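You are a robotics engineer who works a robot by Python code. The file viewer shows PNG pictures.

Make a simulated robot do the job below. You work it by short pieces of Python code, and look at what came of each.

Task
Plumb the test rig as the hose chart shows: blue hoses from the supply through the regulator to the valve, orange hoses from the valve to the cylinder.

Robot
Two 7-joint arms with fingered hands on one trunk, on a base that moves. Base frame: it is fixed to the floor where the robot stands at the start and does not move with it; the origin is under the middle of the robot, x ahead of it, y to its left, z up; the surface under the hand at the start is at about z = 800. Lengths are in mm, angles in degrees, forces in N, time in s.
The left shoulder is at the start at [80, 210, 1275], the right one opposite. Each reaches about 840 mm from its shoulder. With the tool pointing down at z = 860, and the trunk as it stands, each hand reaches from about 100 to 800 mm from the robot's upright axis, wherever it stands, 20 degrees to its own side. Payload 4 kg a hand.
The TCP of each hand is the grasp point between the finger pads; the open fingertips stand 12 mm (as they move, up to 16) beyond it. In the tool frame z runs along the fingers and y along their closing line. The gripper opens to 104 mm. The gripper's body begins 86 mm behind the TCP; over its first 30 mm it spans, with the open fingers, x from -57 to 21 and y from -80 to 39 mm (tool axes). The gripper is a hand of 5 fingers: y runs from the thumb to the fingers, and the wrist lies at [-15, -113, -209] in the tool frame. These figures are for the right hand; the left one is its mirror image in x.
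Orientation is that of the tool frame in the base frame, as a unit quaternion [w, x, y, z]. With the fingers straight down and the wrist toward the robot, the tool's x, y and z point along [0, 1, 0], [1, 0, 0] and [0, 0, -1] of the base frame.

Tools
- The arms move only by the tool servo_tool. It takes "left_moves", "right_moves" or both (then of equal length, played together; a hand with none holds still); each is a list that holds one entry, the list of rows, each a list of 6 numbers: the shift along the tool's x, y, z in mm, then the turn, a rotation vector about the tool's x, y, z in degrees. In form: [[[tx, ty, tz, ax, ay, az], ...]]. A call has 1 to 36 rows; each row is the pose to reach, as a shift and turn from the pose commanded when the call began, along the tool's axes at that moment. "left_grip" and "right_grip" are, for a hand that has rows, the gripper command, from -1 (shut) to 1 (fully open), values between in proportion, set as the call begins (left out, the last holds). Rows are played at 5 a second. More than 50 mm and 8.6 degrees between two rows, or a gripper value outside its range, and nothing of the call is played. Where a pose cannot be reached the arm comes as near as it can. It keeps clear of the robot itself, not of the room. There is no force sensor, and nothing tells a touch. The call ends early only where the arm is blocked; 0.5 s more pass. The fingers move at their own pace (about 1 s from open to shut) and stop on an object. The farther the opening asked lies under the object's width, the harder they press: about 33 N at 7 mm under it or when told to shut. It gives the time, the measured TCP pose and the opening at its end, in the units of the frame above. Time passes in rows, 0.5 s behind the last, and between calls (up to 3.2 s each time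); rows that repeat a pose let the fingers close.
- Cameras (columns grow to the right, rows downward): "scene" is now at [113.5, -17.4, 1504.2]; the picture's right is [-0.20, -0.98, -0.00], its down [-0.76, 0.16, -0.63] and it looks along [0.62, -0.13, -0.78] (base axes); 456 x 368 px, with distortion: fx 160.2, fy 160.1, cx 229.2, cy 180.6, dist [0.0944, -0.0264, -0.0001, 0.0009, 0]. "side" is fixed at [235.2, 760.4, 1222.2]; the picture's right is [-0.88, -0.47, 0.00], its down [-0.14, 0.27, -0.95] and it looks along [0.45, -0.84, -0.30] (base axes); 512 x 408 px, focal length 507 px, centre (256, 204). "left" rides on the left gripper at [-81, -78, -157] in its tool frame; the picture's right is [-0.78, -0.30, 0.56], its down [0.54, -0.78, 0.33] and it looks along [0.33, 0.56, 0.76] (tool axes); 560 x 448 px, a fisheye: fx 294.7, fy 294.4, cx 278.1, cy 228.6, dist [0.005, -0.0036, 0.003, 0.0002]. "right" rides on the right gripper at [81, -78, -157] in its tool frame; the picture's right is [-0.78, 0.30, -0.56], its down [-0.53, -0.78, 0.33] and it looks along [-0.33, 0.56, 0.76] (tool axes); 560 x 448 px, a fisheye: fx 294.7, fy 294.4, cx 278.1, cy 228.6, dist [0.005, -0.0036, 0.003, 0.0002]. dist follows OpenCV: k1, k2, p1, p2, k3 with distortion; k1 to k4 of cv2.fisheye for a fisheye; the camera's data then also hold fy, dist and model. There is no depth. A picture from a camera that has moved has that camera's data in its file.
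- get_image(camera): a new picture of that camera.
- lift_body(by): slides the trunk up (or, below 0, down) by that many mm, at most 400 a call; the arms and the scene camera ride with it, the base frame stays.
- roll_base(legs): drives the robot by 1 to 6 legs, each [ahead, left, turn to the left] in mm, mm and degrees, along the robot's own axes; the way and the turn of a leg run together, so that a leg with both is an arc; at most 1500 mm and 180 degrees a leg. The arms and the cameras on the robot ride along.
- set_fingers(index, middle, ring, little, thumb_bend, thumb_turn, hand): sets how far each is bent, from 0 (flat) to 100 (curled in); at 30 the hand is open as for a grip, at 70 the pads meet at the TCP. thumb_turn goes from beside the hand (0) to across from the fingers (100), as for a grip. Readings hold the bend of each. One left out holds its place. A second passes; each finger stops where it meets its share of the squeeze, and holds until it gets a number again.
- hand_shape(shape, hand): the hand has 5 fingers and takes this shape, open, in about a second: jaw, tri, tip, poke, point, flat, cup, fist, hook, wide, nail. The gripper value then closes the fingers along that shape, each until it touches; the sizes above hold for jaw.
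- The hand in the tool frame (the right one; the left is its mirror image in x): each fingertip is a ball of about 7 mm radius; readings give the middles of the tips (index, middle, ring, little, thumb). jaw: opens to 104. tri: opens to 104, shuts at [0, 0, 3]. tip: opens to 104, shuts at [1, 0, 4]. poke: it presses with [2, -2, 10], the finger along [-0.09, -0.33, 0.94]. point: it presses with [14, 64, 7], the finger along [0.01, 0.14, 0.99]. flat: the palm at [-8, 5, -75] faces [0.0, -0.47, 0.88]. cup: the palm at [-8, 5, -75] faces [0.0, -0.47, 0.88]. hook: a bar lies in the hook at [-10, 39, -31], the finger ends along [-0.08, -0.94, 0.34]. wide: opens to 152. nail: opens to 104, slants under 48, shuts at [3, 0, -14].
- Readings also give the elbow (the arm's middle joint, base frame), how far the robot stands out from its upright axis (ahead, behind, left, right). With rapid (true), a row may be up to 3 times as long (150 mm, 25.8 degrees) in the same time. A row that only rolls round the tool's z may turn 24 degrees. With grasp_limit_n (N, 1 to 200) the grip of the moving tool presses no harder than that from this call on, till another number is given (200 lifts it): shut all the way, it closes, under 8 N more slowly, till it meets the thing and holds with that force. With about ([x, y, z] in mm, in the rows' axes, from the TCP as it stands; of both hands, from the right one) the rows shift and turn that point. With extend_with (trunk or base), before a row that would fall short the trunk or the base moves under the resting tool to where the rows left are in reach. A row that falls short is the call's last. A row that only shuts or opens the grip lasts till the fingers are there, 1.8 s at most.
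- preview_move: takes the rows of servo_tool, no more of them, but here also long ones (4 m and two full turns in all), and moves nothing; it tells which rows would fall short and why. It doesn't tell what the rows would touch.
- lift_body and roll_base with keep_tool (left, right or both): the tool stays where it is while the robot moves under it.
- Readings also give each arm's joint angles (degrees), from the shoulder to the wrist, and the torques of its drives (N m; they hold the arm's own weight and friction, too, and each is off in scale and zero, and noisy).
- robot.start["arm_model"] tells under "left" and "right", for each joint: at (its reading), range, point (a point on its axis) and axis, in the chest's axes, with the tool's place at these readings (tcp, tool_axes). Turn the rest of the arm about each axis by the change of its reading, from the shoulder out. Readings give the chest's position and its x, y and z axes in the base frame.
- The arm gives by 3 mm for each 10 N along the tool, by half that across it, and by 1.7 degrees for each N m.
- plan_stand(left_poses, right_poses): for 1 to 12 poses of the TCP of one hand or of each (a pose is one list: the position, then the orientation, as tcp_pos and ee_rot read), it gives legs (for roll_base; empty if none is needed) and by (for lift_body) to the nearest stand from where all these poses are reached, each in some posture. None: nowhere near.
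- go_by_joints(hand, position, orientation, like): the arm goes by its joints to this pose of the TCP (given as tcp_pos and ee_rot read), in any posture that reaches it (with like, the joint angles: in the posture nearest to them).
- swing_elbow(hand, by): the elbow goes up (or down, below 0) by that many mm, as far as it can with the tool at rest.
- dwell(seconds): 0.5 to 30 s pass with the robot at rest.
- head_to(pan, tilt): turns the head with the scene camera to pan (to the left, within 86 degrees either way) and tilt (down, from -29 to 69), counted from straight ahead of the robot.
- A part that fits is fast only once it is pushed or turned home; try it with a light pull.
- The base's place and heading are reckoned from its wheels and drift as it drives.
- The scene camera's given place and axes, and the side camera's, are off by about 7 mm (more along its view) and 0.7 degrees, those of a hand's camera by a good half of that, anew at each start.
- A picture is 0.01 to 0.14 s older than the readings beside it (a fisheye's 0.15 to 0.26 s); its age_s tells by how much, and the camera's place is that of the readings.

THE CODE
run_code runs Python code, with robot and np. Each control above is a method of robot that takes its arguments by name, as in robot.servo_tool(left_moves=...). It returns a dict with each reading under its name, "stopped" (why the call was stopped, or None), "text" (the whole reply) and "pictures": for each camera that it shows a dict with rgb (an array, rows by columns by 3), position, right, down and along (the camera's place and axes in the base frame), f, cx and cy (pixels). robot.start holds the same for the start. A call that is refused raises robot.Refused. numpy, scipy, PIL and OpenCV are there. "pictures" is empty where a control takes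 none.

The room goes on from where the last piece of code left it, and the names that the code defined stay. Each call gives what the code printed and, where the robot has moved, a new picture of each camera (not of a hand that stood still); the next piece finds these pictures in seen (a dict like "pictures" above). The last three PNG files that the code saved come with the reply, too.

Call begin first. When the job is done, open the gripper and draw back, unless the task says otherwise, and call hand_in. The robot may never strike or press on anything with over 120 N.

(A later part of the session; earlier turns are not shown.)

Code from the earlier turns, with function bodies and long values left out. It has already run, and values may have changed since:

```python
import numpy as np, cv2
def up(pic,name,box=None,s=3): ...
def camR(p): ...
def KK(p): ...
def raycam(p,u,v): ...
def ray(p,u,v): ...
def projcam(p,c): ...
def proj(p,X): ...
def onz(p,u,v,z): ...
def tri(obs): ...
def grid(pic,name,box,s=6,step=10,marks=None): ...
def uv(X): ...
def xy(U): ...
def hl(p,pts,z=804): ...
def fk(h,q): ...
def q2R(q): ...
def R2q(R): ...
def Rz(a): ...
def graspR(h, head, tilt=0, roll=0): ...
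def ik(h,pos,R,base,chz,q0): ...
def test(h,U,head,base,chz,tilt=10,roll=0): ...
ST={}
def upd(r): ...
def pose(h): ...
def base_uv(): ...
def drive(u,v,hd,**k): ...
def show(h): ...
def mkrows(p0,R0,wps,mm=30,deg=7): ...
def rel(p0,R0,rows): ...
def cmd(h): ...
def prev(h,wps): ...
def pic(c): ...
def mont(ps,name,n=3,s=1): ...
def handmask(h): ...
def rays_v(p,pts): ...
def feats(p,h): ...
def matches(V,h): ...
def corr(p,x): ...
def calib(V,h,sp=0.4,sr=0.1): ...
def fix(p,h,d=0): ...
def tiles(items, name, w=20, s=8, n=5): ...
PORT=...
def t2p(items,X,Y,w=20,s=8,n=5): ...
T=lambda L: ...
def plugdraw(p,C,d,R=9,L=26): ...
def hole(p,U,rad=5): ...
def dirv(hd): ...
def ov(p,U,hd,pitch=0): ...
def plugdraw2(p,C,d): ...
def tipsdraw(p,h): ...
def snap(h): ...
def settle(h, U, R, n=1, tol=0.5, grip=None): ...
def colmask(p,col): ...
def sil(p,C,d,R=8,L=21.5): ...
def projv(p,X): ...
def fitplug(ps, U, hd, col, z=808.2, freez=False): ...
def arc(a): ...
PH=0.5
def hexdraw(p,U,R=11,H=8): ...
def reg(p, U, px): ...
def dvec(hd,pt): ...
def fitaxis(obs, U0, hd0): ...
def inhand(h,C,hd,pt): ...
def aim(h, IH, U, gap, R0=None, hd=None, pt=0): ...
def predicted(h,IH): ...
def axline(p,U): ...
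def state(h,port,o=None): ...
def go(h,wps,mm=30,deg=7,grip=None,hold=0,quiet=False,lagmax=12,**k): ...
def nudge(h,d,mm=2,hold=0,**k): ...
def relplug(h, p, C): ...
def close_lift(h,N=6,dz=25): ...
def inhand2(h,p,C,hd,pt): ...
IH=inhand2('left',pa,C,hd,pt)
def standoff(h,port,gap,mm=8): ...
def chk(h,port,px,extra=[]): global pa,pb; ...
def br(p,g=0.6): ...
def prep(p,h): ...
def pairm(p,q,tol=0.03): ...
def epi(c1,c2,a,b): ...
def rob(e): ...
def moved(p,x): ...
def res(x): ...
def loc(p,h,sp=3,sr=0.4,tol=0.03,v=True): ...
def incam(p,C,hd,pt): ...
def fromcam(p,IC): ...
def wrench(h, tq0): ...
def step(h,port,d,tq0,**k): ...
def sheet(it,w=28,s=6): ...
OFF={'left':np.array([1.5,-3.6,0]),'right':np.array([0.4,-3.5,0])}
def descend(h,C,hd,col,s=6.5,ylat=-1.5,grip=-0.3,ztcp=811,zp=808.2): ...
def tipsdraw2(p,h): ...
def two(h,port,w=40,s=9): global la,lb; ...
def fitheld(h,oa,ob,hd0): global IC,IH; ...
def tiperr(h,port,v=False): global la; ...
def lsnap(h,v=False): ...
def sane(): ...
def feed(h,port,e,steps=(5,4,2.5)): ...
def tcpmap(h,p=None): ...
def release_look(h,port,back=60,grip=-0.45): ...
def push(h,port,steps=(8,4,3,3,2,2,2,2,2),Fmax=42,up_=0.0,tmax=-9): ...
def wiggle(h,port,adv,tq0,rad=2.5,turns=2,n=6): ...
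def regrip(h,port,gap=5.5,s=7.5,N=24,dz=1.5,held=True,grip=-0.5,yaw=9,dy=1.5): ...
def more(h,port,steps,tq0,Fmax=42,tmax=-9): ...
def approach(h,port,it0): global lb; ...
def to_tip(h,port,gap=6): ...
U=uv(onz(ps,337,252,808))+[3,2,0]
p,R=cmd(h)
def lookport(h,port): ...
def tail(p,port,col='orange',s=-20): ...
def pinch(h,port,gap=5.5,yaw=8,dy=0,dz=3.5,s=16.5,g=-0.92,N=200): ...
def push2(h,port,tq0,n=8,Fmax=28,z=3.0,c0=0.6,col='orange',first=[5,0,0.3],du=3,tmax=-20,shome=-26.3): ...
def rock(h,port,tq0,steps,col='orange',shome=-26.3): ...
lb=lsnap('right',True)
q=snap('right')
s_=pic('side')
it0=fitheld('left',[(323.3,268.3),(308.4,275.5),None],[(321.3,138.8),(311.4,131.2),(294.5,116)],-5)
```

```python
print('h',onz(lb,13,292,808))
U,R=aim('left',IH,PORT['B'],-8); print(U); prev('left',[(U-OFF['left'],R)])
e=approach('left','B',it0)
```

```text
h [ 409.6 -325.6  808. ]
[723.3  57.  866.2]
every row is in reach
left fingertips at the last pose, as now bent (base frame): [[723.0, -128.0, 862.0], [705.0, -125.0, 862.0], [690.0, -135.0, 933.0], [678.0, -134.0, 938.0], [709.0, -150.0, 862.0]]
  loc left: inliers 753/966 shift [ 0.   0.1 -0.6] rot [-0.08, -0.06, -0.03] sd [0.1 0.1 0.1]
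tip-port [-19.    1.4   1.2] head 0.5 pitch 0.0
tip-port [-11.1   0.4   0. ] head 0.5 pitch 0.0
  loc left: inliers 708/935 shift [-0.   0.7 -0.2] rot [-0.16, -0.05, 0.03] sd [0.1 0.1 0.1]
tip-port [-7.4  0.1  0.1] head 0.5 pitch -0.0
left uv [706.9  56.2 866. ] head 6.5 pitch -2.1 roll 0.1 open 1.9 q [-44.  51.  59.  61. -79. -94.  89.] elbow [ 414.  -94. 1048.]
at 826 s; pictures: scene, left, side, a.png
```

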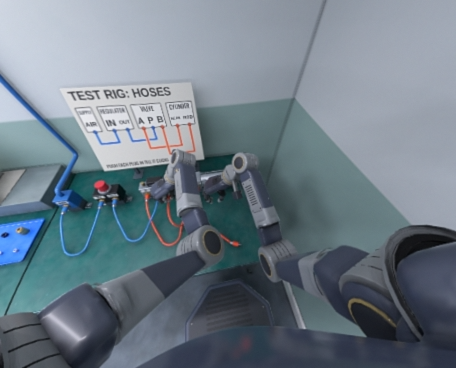

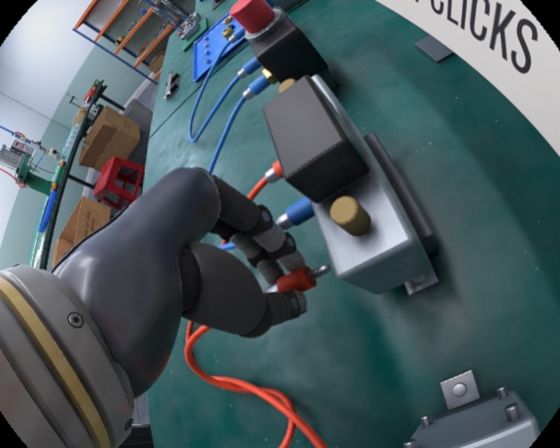

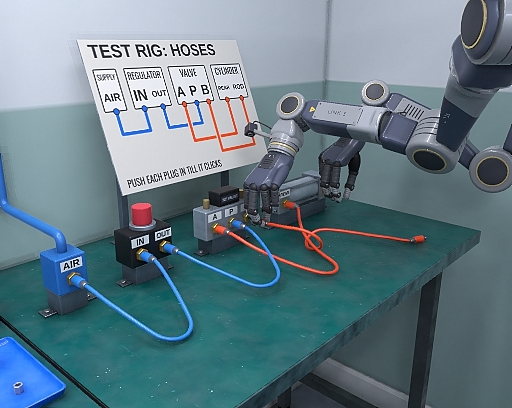

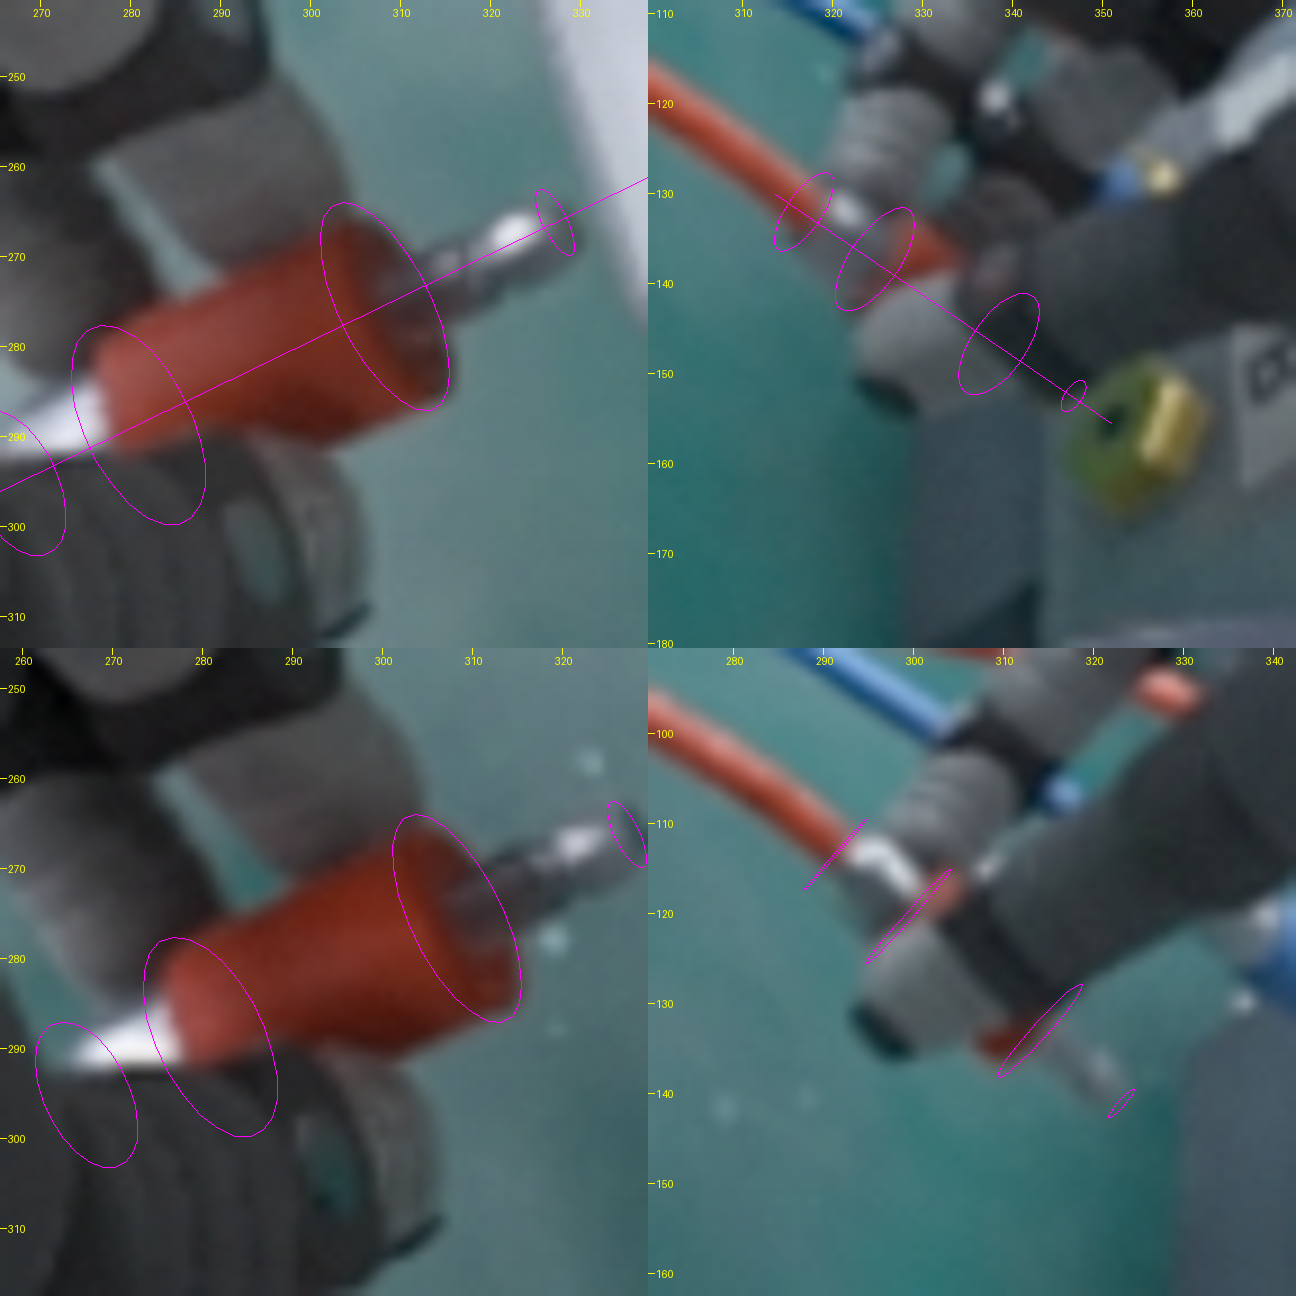

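```python
e2=e.copy(); e2[1:]*=0.6; feed('left','B',e2)
```

```text
tip-port [-2.   0.  -0.1] head 0.5 pitch -0.0
     F [ 0.2 -0.3  0.2] lag [-0.9 -0.1 -1.1] open 1.9
at 828 s; pictures: scene, left, side, a.png
```

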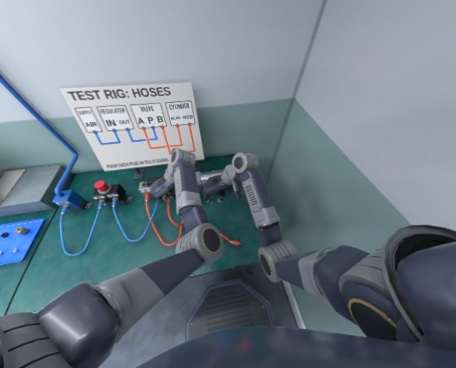

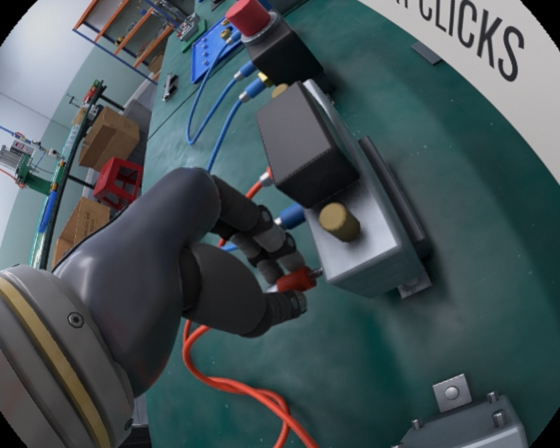

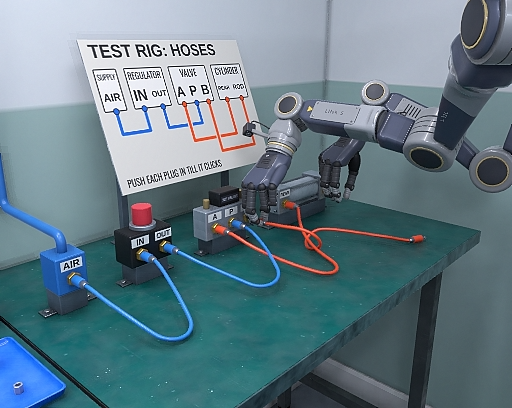

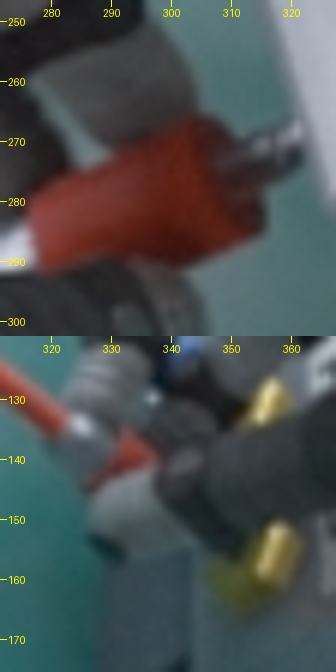

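```python
tq0=np.array(ST['left_joint torques']); it=[]
for d in ([4,0,0.1],[4,0,0],[3,0,0]):
    it+=step('left','B',d,tq0)
    if wrench('left',tq0)[0]>5: break
sheet(it)
```

```text
tip-port [ 2.3 -0.1  0.5] head 0.5 pitch 0.0
     F [ 0.4 -0.1 -1.5] lag [-0.5 -0.2  0.8] open 1.9
tip-port [ 5.4  0.7 -0.6] head 0.6 pitch -0.1
     F [ 3.7  0.2 -2.2] lag [-2.   1.6 -0.6] open 3.3
tip-port [8.7 0.4 0.8] head 0.6 pitch -0.1
     F [ 3.8 -0.4 -0.6] lag [-1.4  0.9  0.4] open 3.3
at 832 s; pictures: scene, left, side, a.png
```

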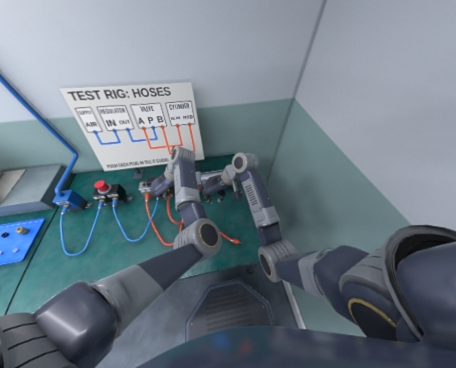

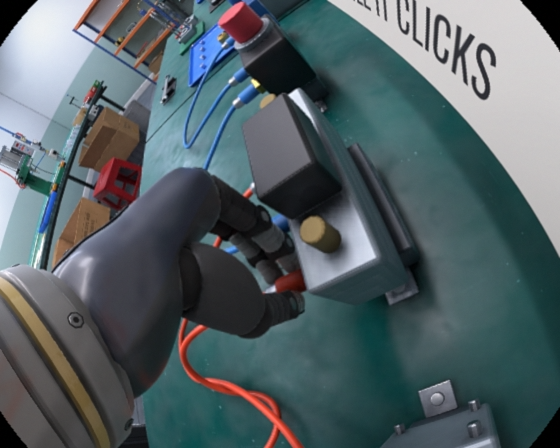

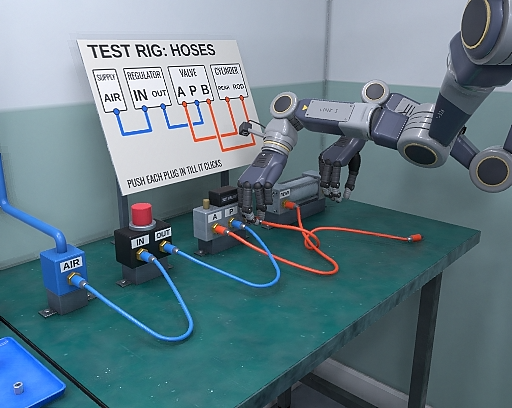

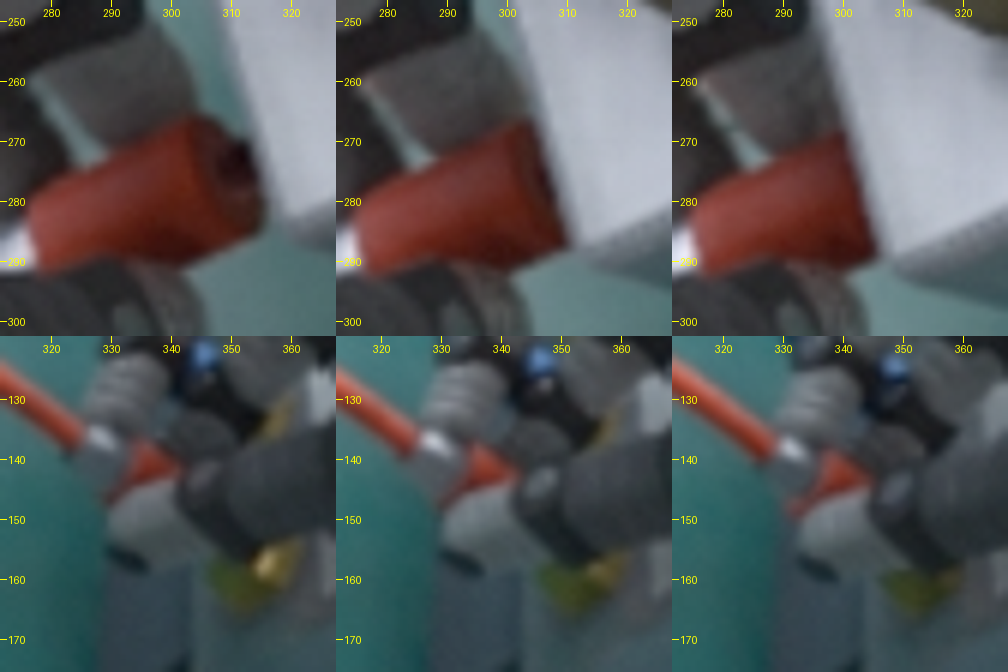

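```python
h='left'; port='B'; sg=1
it=step('left','B',[3,0,0],tq0)
nudge(h,[-3,0,0]); nudge(h,[0,0,0],hold=3,grip=-0.5)
p,R=cmd(h); go(h,[(uv(p)+[-10,0,15],R),(uv(p)+[-35,0,48],graspR(h,PH+4*sg))],mm=10,quiet=True)
upd(robot.hand_shape(shape='tip',hand=h)); nudge(h,[0,0,0],hold=3,grip=-0.5)
lookport('left','B')
```

```text
tip-port [10.2  0.4  0.5] head 0.6 pitch -0.3
     F [ 7.1 -0.6 -2.1] lag [-2.7  0.6  0.4] open 2.5
at 842 s; pictures: scene, left, side, a.png
```

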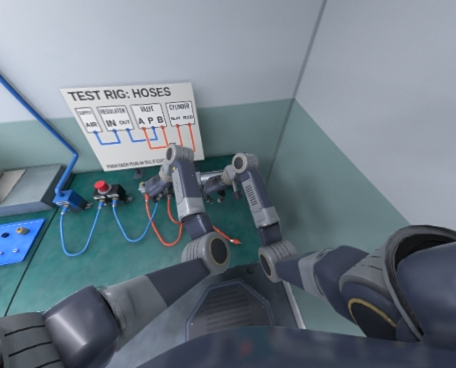

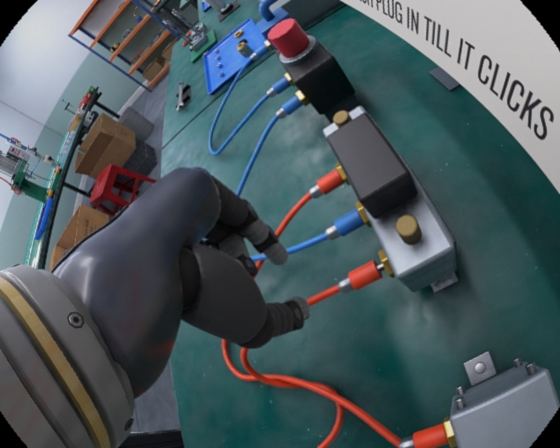

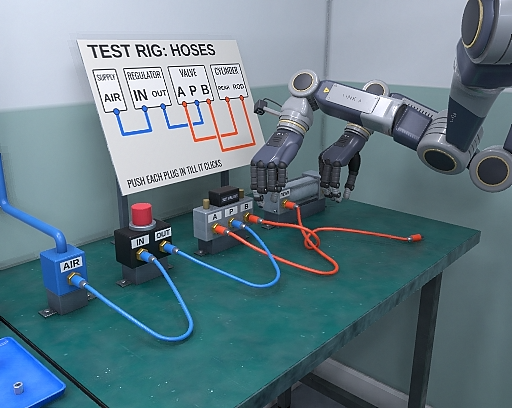

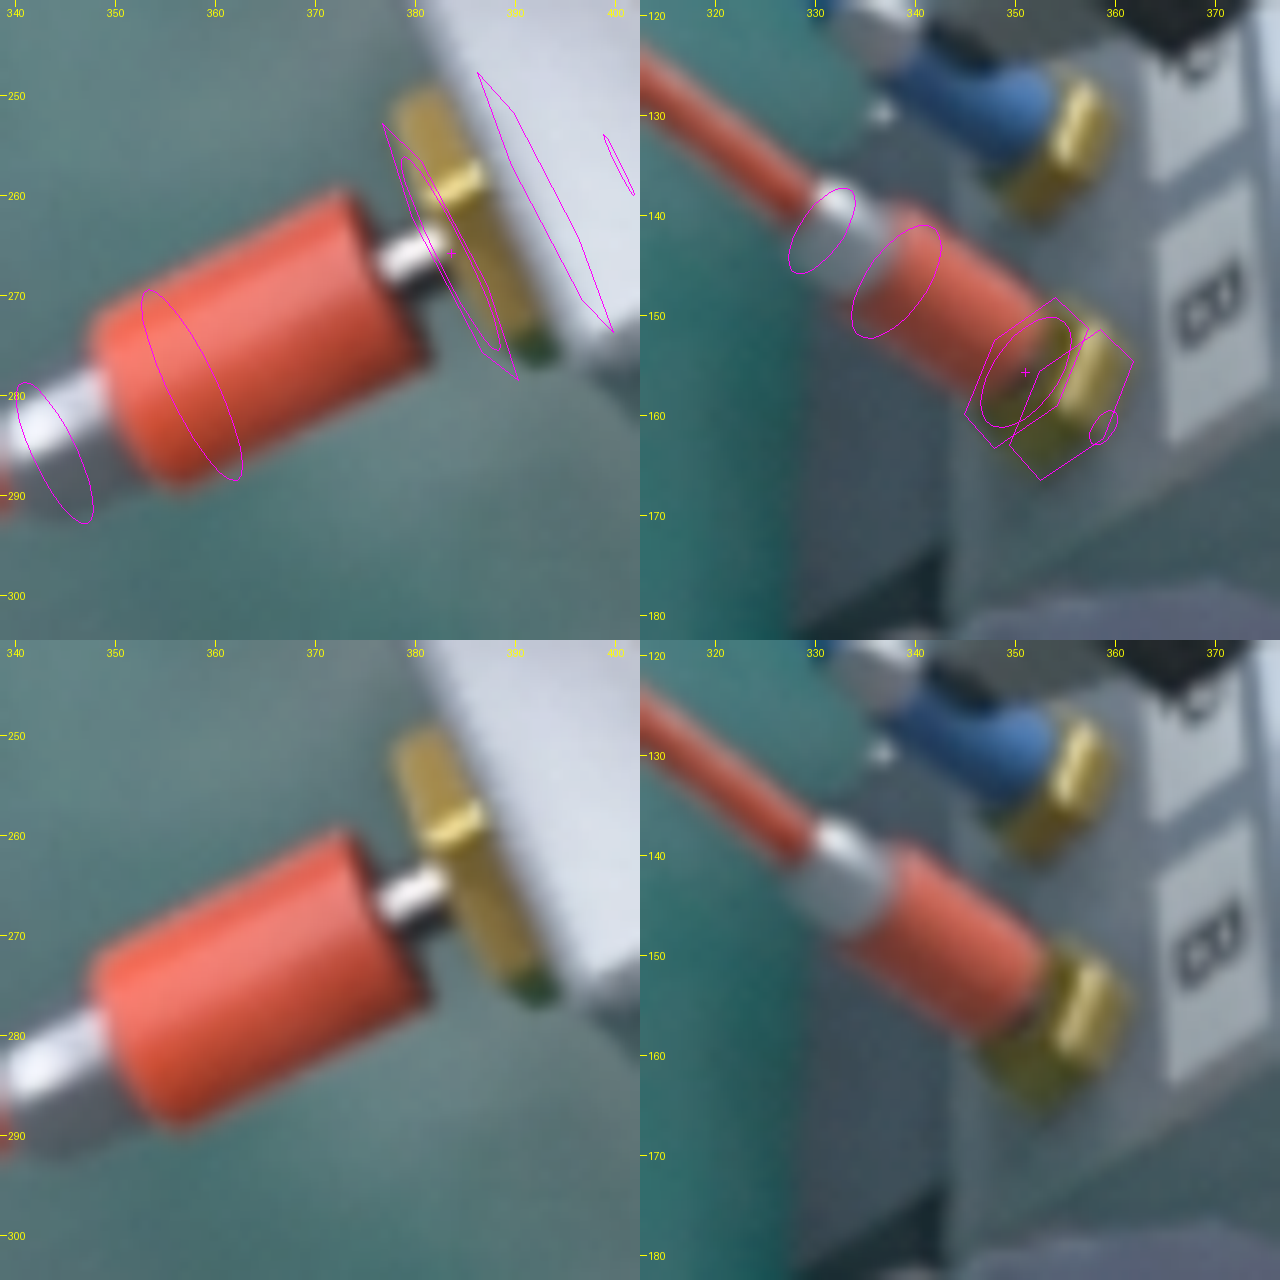

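```python
tq0=pinch('left','B',g=-1,N=22,dz=3.8,yaw=5,dy=0.8)
push2('left','B',tq0,n=6,z=3.6,du=3.5,first=[6,0,0],c0=0.4,Fmax=26)
```

```text
err [-0.1 -1.1 -0.1] tail (np.float64(-0.3000000000000558), np.float64(15.799999999999944), np.float64(-30.79999999999987))
err [-0.6  0.4  0.1]
[[-1.8, 7.0, 5.0], [8.8, -1.9, -59.3], [0.2, -11.7, 3.2]] 1.3 tcp-port [-33.6   1.4   3.2] tail (np.float64(0.5499999999999412), np.float64(15.699999999999944), np.float64(-30.79999999999987))
d [6 0 0] t [-31.2   2.    2.7] F [ 7.3 -0.1 -0.8] tail [  1.1  15.5 -31.1] [[-0.8, 6.6, 4.7], [3.2, -10.1, 1.0]] 1.1
d [ 3.5 -0.8  1. ] t [-29.5   1.4   3.3] F [13.7 -1.1  1.2] tail [  1.3  15.4 -31. ] [[-0.8, 6.6, 4.7], [3.2, -10.1, 1.0]] 0.7
d [ 3.5 -1.   0.6] t [-27.9   1.6   2.6] F [18.2 -1.5  3. ] tail [  1.8  15.6 -30.3] [[-0.6, 7.4, 5.4], [4.6, -9.6, 1.8]] 0.0
d [ 3.5 -1.5  1.1] t [-27.3   0.8   2.7] F [24.  -2.9  2.7] tail [  2.2  15.6 -30.2] [[-1.2, 9.6, 5.1], [4.7, -8.3, 2.2]] 0.0
d [ 0. -2.  1.] t [-26.5  -0.5   3.3] F [23.7 -5.1  4.8] tail [  1.9  15.8 -29.7] [[-0.8, 10.7, 5.2], [4.5, -8.3, 2.2]] 0.0
d [ 3.5 -1.6  0.6] t [-22.9  -2.7   3.4] F [22.8 -5.7  4.5] tail [  1.6  16.5 -26. ] [[-1.1, 11.2, 5.9], [4.0, -6.8, 1.5]] 0.0
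end
at 857 s; pictures: scene, left, side, a.png
```

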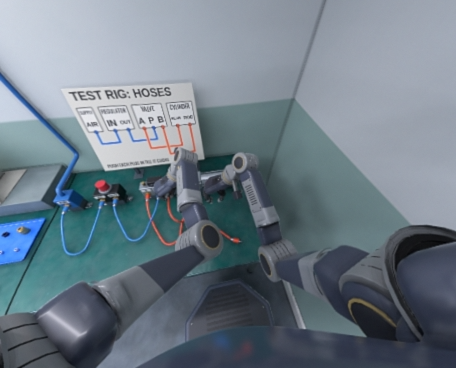

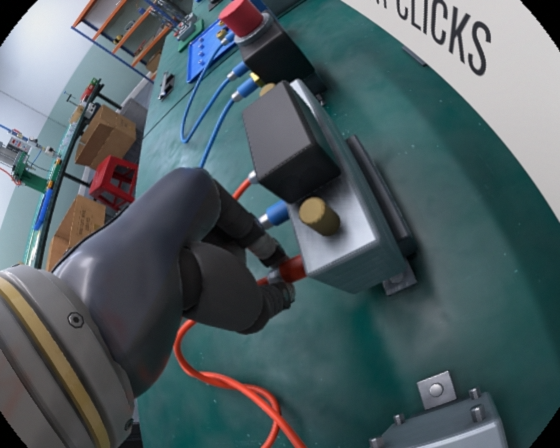

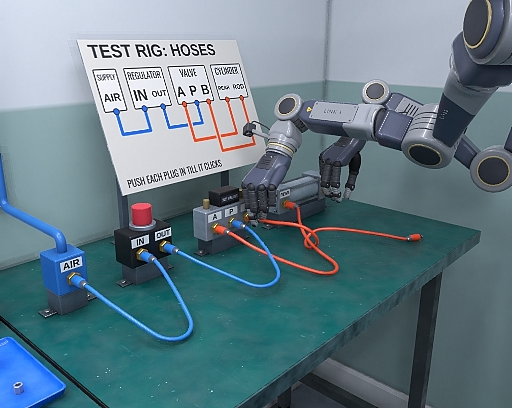

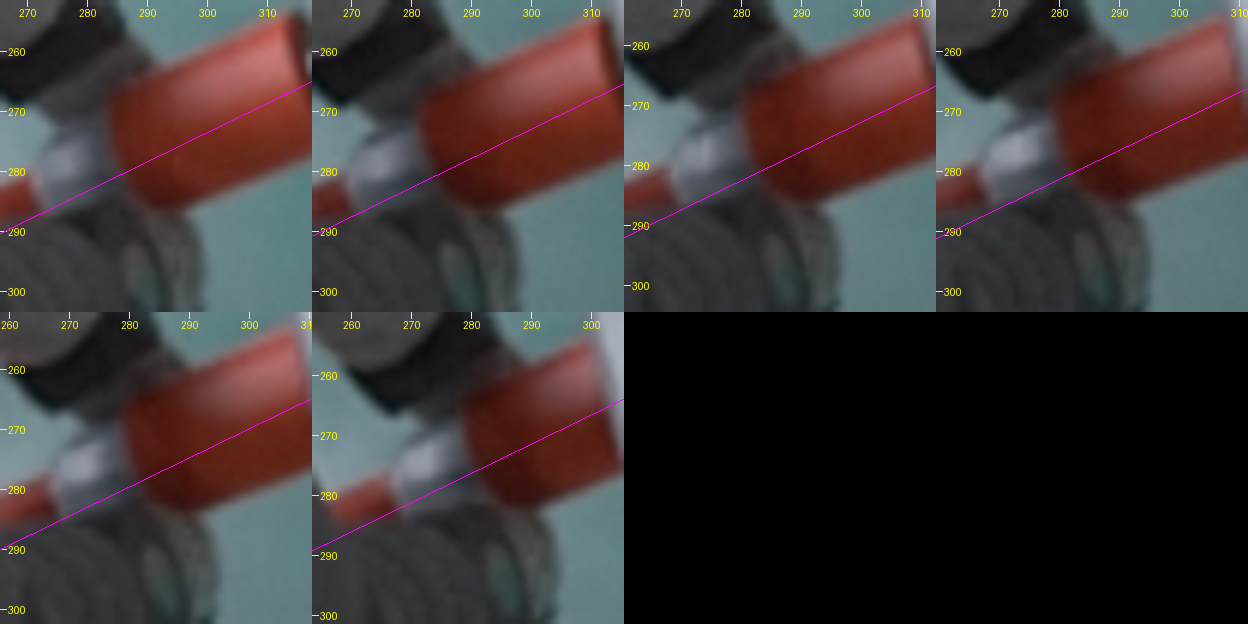

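```python
rock('left','B',tq0,[[2,0,-1]])
nudge('left',[-3,3,-1],mm=3)
p=release_look('left','B',66,grip=-0.5); lookport('left','B'); print(tail(p,'B',s=-14))
```

```text
d [ 2  0 -1] t [-22.7  -2.3   2.4] F [25.6 -4.   4. ] tail [  1.6  16.3 -25.8] [[-1.1, 10.2, 6.5], [5.5, -6.1, 2.1]] 0.0
end
  loc left: inliers 1067/1332 shift [0.5 1.1 0.2] rot [-0.07, -0.13, -0.0] sd [0.1 0.1 0.1]
(np.float64(0.39999999999994085), np.float64(16.599999999999937), np.float64(-23.299999999999763))
at 866 s; pictures: scene, left, side, a.png
```

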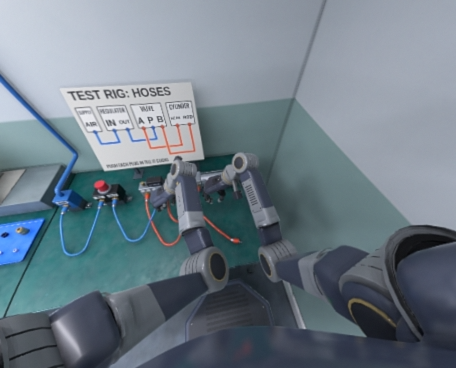

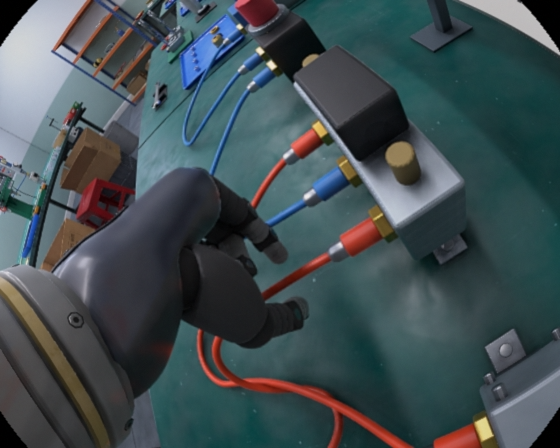

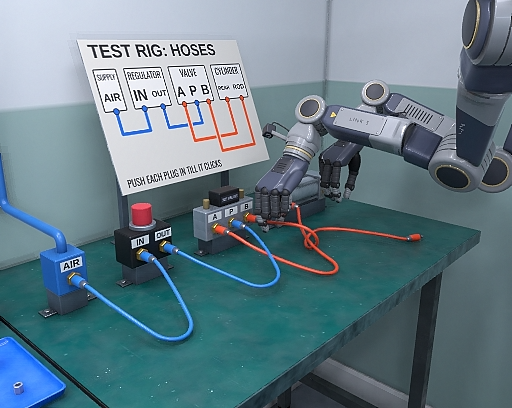

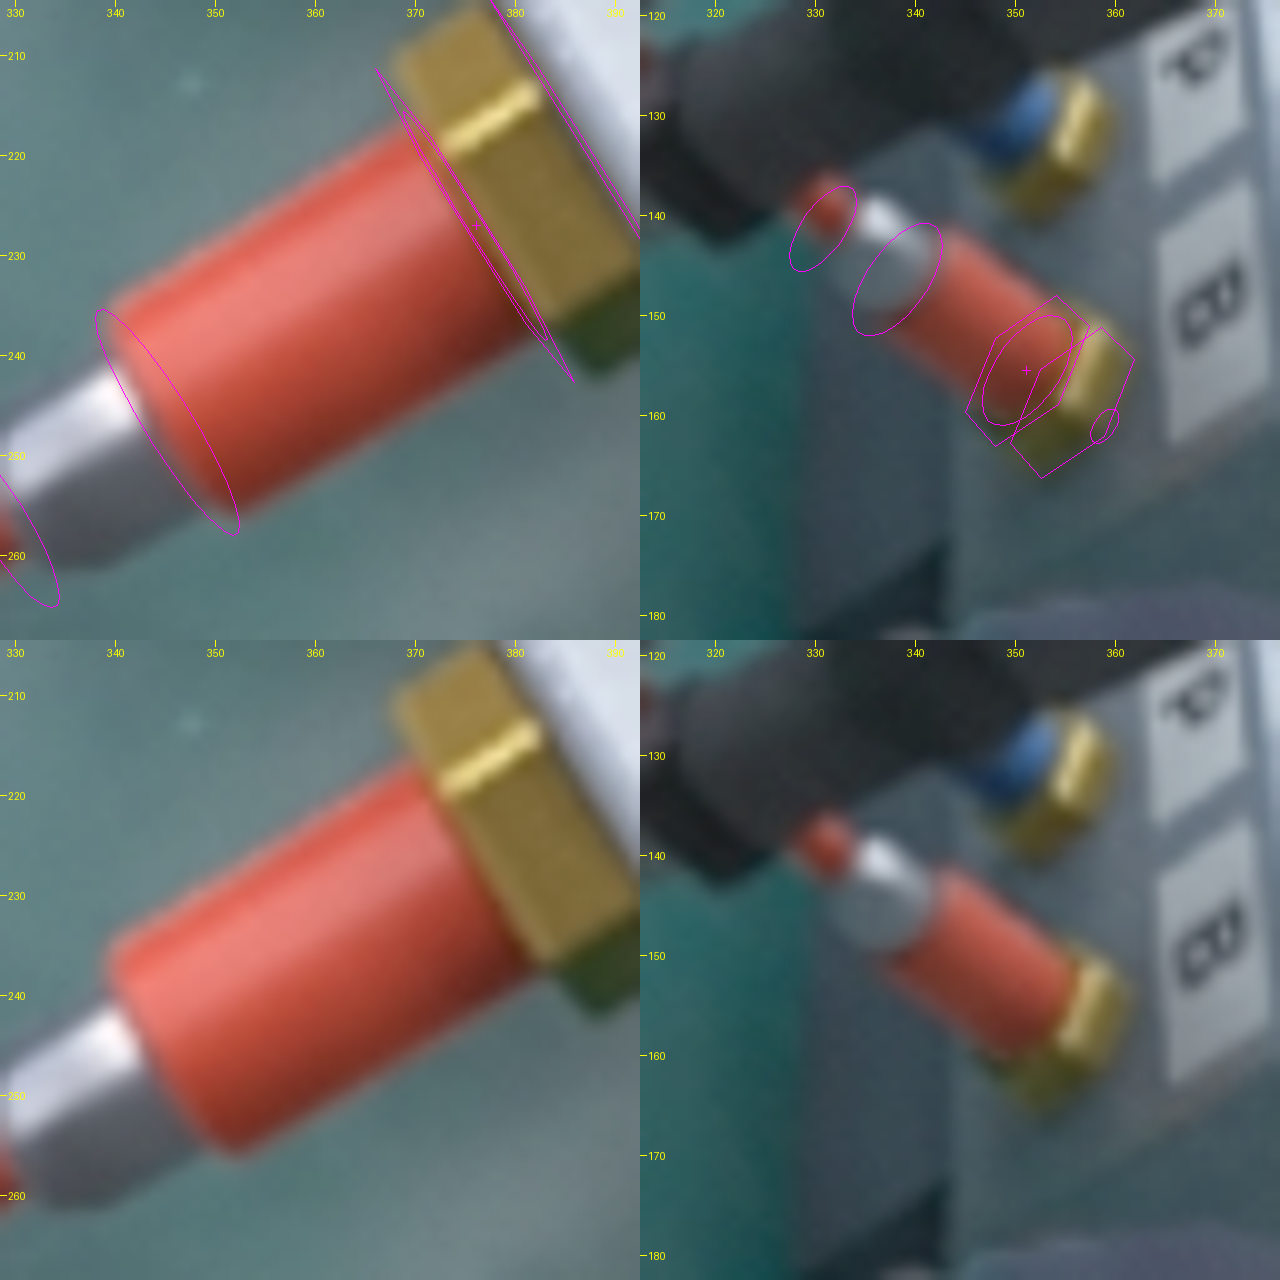

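```python
nudge('left',[0,0,60],mm=15)
go('right',[([630,-300,900],graspR('right',160)),([600,-410,890],graspR('right',135))],mm=25,deg=6)
upd(robot.hand_shape(shape='tri',hand='left'))
w=[([640,20,960],graspR('left',-30)),([590,-60,960],graspR('left',-70))]; prev('left',w)
go('left',w,mm=25,deg=7,grip=-0.45)
p=lsnap('left',True); q=lsnap('right',True)
tiles([(p,(250,290),[]),(q,(120,100),[])],'a.png',w=150,s=2.4,n=2) if False else None
from PIL import Image
Image.fromarray(p['rgb']).resize((1120,896),Image.LANCZOS).save('a.png')
```

```text
right uv [ 599.6 -408.9  890.5] head 134.9 pitch 0.3 roll 0.1 open 18.0 q [   8.   15.   26.  103.   31. -106.  -67.] elbow [ 318. -345.  949.]
   lag [-0.4  1.1  0.5] [ 0.3  0.1 -0.1]
every row is in reach
left fingertips at the last pose, as now bent (base frame): [[611.0, -216.0, 957.0], [607.0, -199.0, 955.0], [544.0, -188.0, 1015.0], [541.0, -178.0, 1022.0], [494.0, -218.0, 958.0]]
left uv [589.7 -59.5 960.1] head -70.2 pitch -0.2 roll 0.0 open 26.6 q [-86.  26.  59. 118. -47. -95.  24.] elbow [252. -47. 967.]
   lag [-0.3  0.5  0.1] [ 0.2  0.  -0.2]
  loc left: inliers 869/1186 shift [ 0.9  0.6 -1.2] rot [-0.18, -0.11, -0.11] sd [0.1 0.1 0.1]
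  loc right: inliers 50/152 shift [-2.5  0.8 -1.6] rot [0.1, 0.63, -0.18] sd [0.3 0.5 0.6]
at 876 s; pictures: scene, right, left, side, a.png
```

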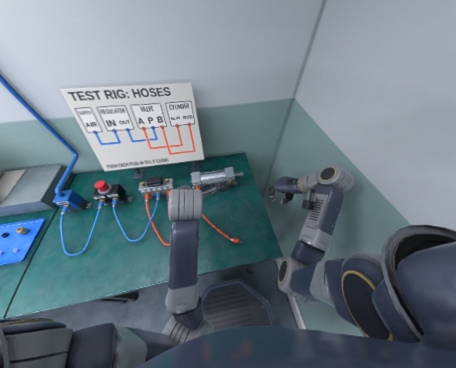

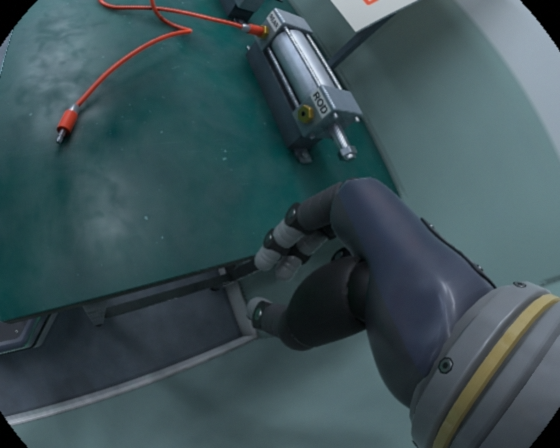

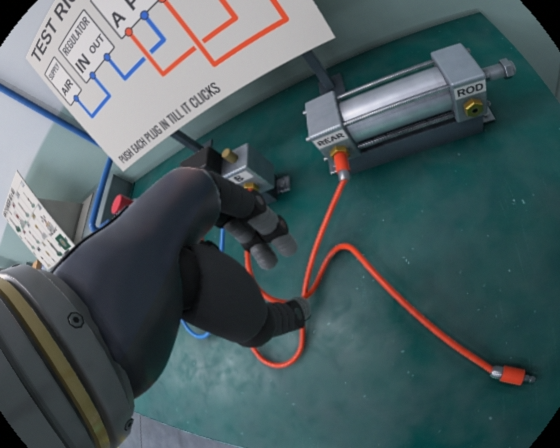

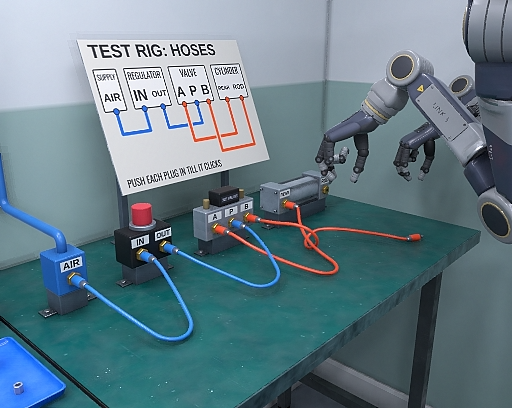

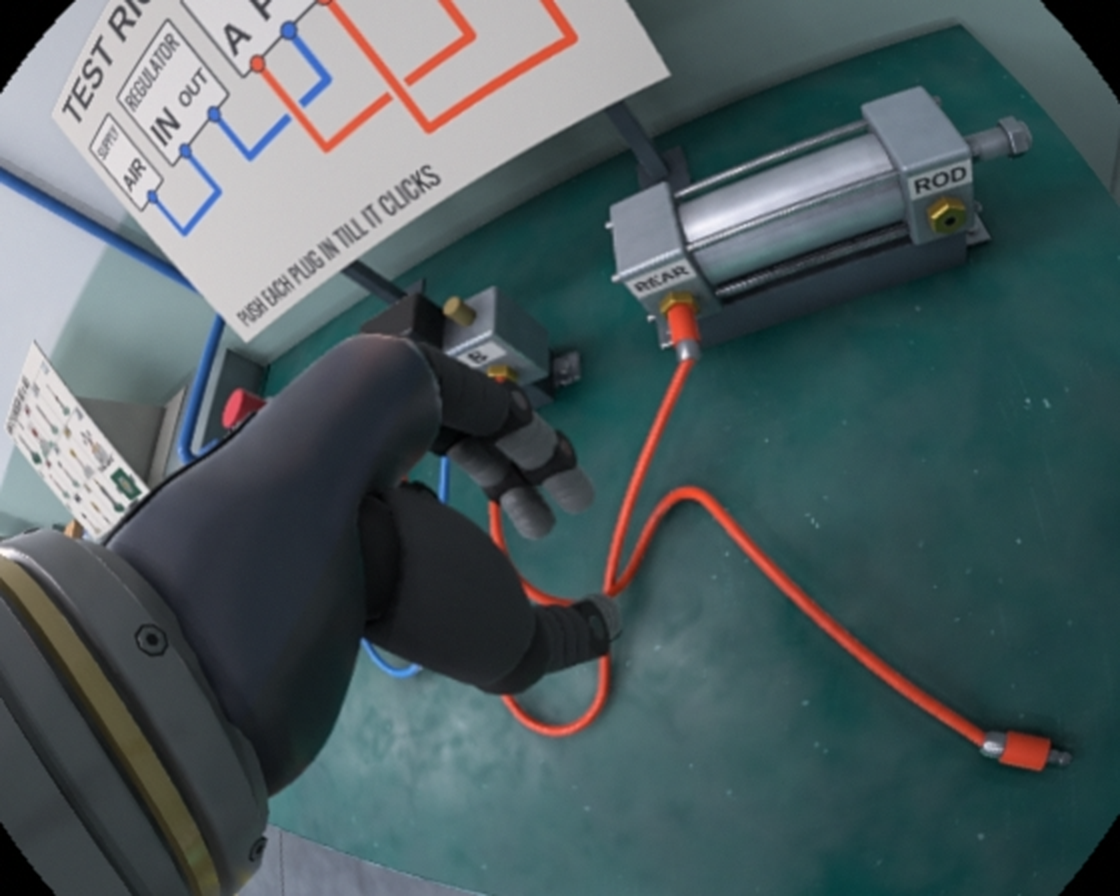

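```python
c0=uv(onz(p,513,375.5,808.2)); a=uv(onz(p,497,372.5,808.2)); b=uv(onz(p,531,379,808.2)); h0=np.degrees(np.arctan2(*(b-a)[[1,0]])); print(c0,h0)
hh,hhd=fitplug([p],c0,h0,'orange'); print(hh,hhd)
for px in [(345,170),(346,246),(305,297),(400,300),(490,370)]: print(px,uv(onz(p,*px,805)))
w=[([520,-170,930],graspR('left',-95)),([hh[0],hh[1]+4,880],graspR('left',hhd))]; prev('left',w+[([hh[0],hh[1]+4,810],graspR('left',hhd))])
go('left',w,mm=25,deg=7,grip=-0.45)
p=lsnap('left',True); hh,hhd=fitplug([p],hh,hhd,'orange'); print(hh,hhd)
tiles([(p,proj(p,xy(hh)),ov(p,hh,hhd))],'a.png',w=50,s=7)
```

```text
[ 491.4 -211.5  808.2] -111.95508347887956
[ 491.9 -210.9  808.2] -112.54019015321123
(345, 170) [764.8 -61.5 805. ]
(346, 246) [660.7 -49.4 805. ]
(305, 297) [608.    8.8 805. ]
(400, 300) [ 587.3 -104.3  805. ]
(490, 370) [ 501.1 -189.   805. ]
every row is in reach
left fingertips at the last pose, as now bent (base frame): [[431.0, -348.0, 806.0], [442.0, -334.0, 806.0], [429.0, -304.0, 865.0], [435.0, -295.0, 872.0], [402.0, -315.0, 807.0]]
left uv [ 490.1 -207.9  881.3] head -112.6 pitch -0.2 roll -0.2 open 26.3 q [-93.   3.  34. 113. -23. -84.  32.] elbow [251.  74. 944.]
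   lag [-1.8 -1.   1.3] [ 0.3 -0.  -0.1]
  loc left: inliers 157/278 shift [1.5 0.9 1.3] rot [-0.3, 0.08, -0.08] sd [0.3 0.4 0.3]
[ 492.  -209.1  808.2] -111.9791296430686
at 879 s; pictures: scene, left, side, a.png
```

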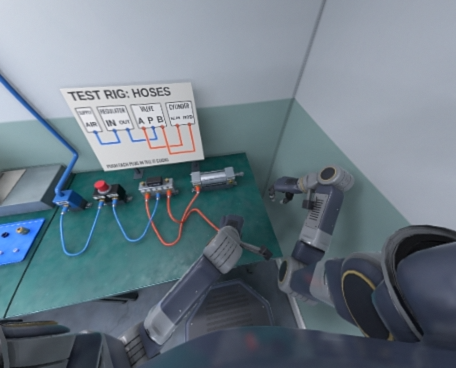

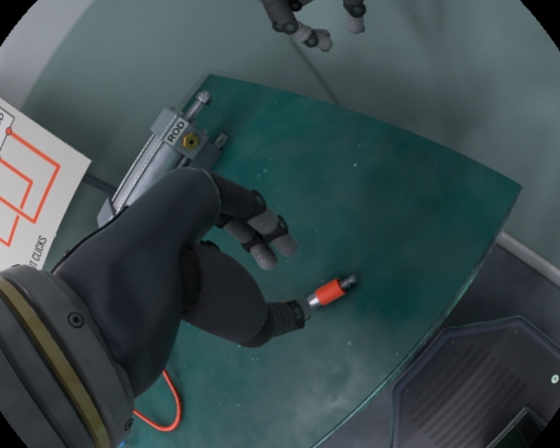

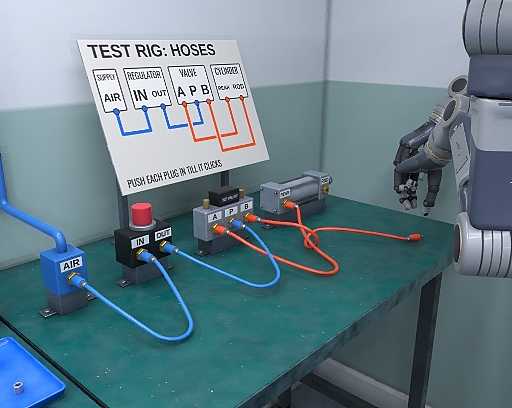

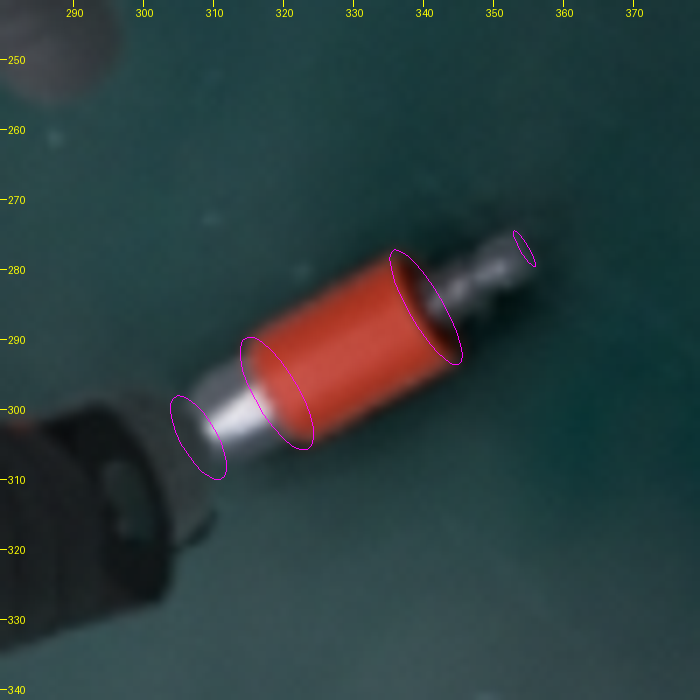

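```python
def ok(h,wps):
    p0,R0=cmd(h); rows=mkrows(p0,R0,[(xy(U),R) for U,R in wps],100,20)
    r=robot.preview_move(**{h+'_moves':[rel(p0,R0,rows)]}); return r['text'].split('\n')[0][:160]
for U in ([600,-200],[600,-150],[560,-150]):
    for hd in (-25,-10,5):
        print(U,hd,'L:',ok('left',[([530,-240,850],graspR('left',-85)),(U+[850],graspR('left',hd)),(U+[810],graspR('left',hd))]))
for U in ([600,-200],[600,-150],[560,-150]):
    for hd in (-25,-10,5):
        print(U,hd,'R:',ok('right',[([590,-300,900],graspR('right',80)),(U+[880],graspR('right',hd)),(U+[810],graspR('right',hd))]))
print([j['range'] for j in robot.start['arm_model']['right']['joints']] if 'joints' in robot.start['arm_model']['right'] else robot.start['arm_model']['right'])
```

```text
[600, -200] -25 L: every row is in reach
[600, -200] -10 L: every row is in reach
[600, -200] 5 L: every row is in reach
[600, -150] -25 L: every row is in reach
[600, -150] -10 L: every row is in reach
[600, -150] 5 L: every row is in reach
[560, -150] -25 L: every row is in reach
[560, -150] -10 L: every row is in reach
[560, -150] 5 L: every row is in reach
[600, -200] -25 R: right hand would fall short: row 6, 7, 8, 9, 10 (row 6: the arm would meet the other arm; short by 8.0 mm and 8.0 degrees; another posture of the arm reaches th
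[600, -200] -10 R: right hand would fall short: row 6, 7, 8, 9 (row 6: the arm would meet the other arm; short by 12.0 mm and 10.0 degrees; another posture of the arm reaches the 
[600, -200] 5 R: right hand would fall short: row 6, 7, 8 (row 6: the arm would meet the other arm; short by 21.0 mm and 15.0 degrees; the last pose is in reach with the trunk m
[600, -150] -25 R: right hand would fall short: row 6, 7, 8, 9, 10 (row 6: the arm would meet the other arm; short by 20.0 mm and 14.0 degrees; another posture of the arm reaches 
[600, -150] -10 R: right hand would fall short: row 6, 7, 8, 9 (row 6: the arm would meet the other arm; short by 29.0 mm and 18.0 degrees; another posture of the arm reaches the 
[600, -150] 5 R: right hand would fall short: row 5, 6, 7, 8 (row 5: the arm would meet the other arm; short by 7.0 mm and 3.0 degrees; another posture of the arm reaches the la
[560, -150] -25 R: right hand would fall short: row 6, 7, 8, 9, 10 (row 6: the arm would meet the other arm; short by 26.0 mm and 18.0 degrees; another posture of the arm reaches 
[560, -150] -10 R: right hand would fall short: row 5, 6, 7, 8, 9 (row 5: the arm would meet the other arm; short by 5.0 mm and 3.0 degrees; the last pose is in reach with the tru
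[560, -150] 5 R: right hand would fall short: row 5 (row 5: the arm would meet the other arm; short by 20.0 mm and 9.0 degrees; the last pose is in reach with the trunk moved by
{'at': [53.68, 32.67, -16.58, 118.36, 33.2, -113.5, -13.7], 'range': [[-107.0, 107.0], [-66.0, 124.0], [-147.0, 147.0], [2.0, 147.0], [-164.0, 164.0], [-115.0, 115.0], [-172.0, 172.0]], 'point': [[76.6, -208.9, 70.5], [76.8, -209.0, 0.5], [105.7, -248.2, -75.2], [159.2, -330.0, -262.1], [191.8, -338.6, -170.1], [287.5, -382.6, 4.7], [329.8, -382.7, -51.1]], 'axis': [[0.0025, -0.0008, -1.0], [-0.8057, -0.5924, -0.0016], [0.3219, -0.4355, -0.8407], [-0.6303, -0.7611, 0.153], [0.4689, -0.2161, 0.8564], [-0.1885, -0.9718, -0.142], [0.6044, -0.0008, -0.7967]], 'slides': [False, False, False, False, False, False, False], 'tcp': [401.6, -367.9, -204.2], 'tool_axes': [[-0.0002, 1.0, -0.0012], [1.0, 0.0002, 0.0032], [0.0032, -0.0012, -1.0]]}
at 879 s; pictures: scene, side
```

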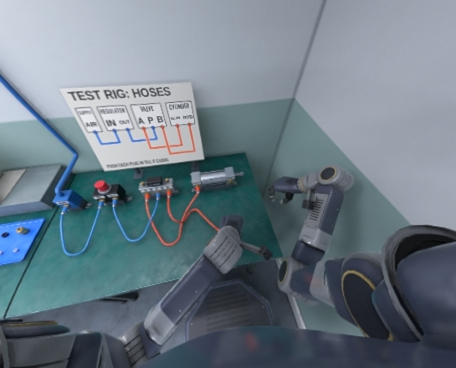

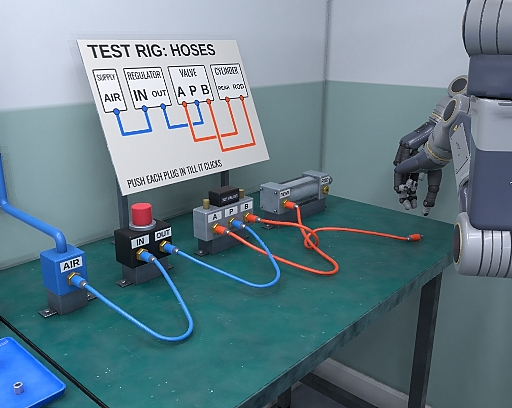

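```python
for hd in (0,8):
    print(hd,ok('left',[([530,-240,870],graspR('left',-85)),([640,-232,866],graspR('left',-10)),([725,-232,866],graspR('left',hd))]))
hh,hhd,p0=descend('left',hh,hhd,'orange',s=5.3,ylat=-1.5,grip=-0.45,ztcp=808.5)
```

```text
0 left hand would fall short: row 7 (row 7: joint 4 at its end (1 is at the shoulder); short by 38.0 mm and 4.0 degrees; no clear posture reaches the last pose fr
8 left hand would fall short: row 7 (row 7: joint 4 at its end (1 is at the shoulder); short by 46.0 mm and 10.0 degrees; no clear posture reaches the last pose f
  loc left: inliers 215/295 shift [ 2.3 -1.   3.2] rot [-0.44, 0.12, -0.1] sd [0.2 0.3 0.2]
above [ 493.2 -209.4  808.2] -111.04862326888714 err [-1.  -0.5 25. ]
down [ 492.2 -209.5  808.2] -111.65228259232633 in tool [-5.8 -1.2  6. ]
left uv [ 494.9 -203.6  810. ] head -111.2 pitch 0.2 roll -0.1 open 28.9 q [-92.  -3.  32. 103. -22. -72.  42.] elbow [252. 108. 946.]
at 883 s; pictures: scene, left, side, a.png
```

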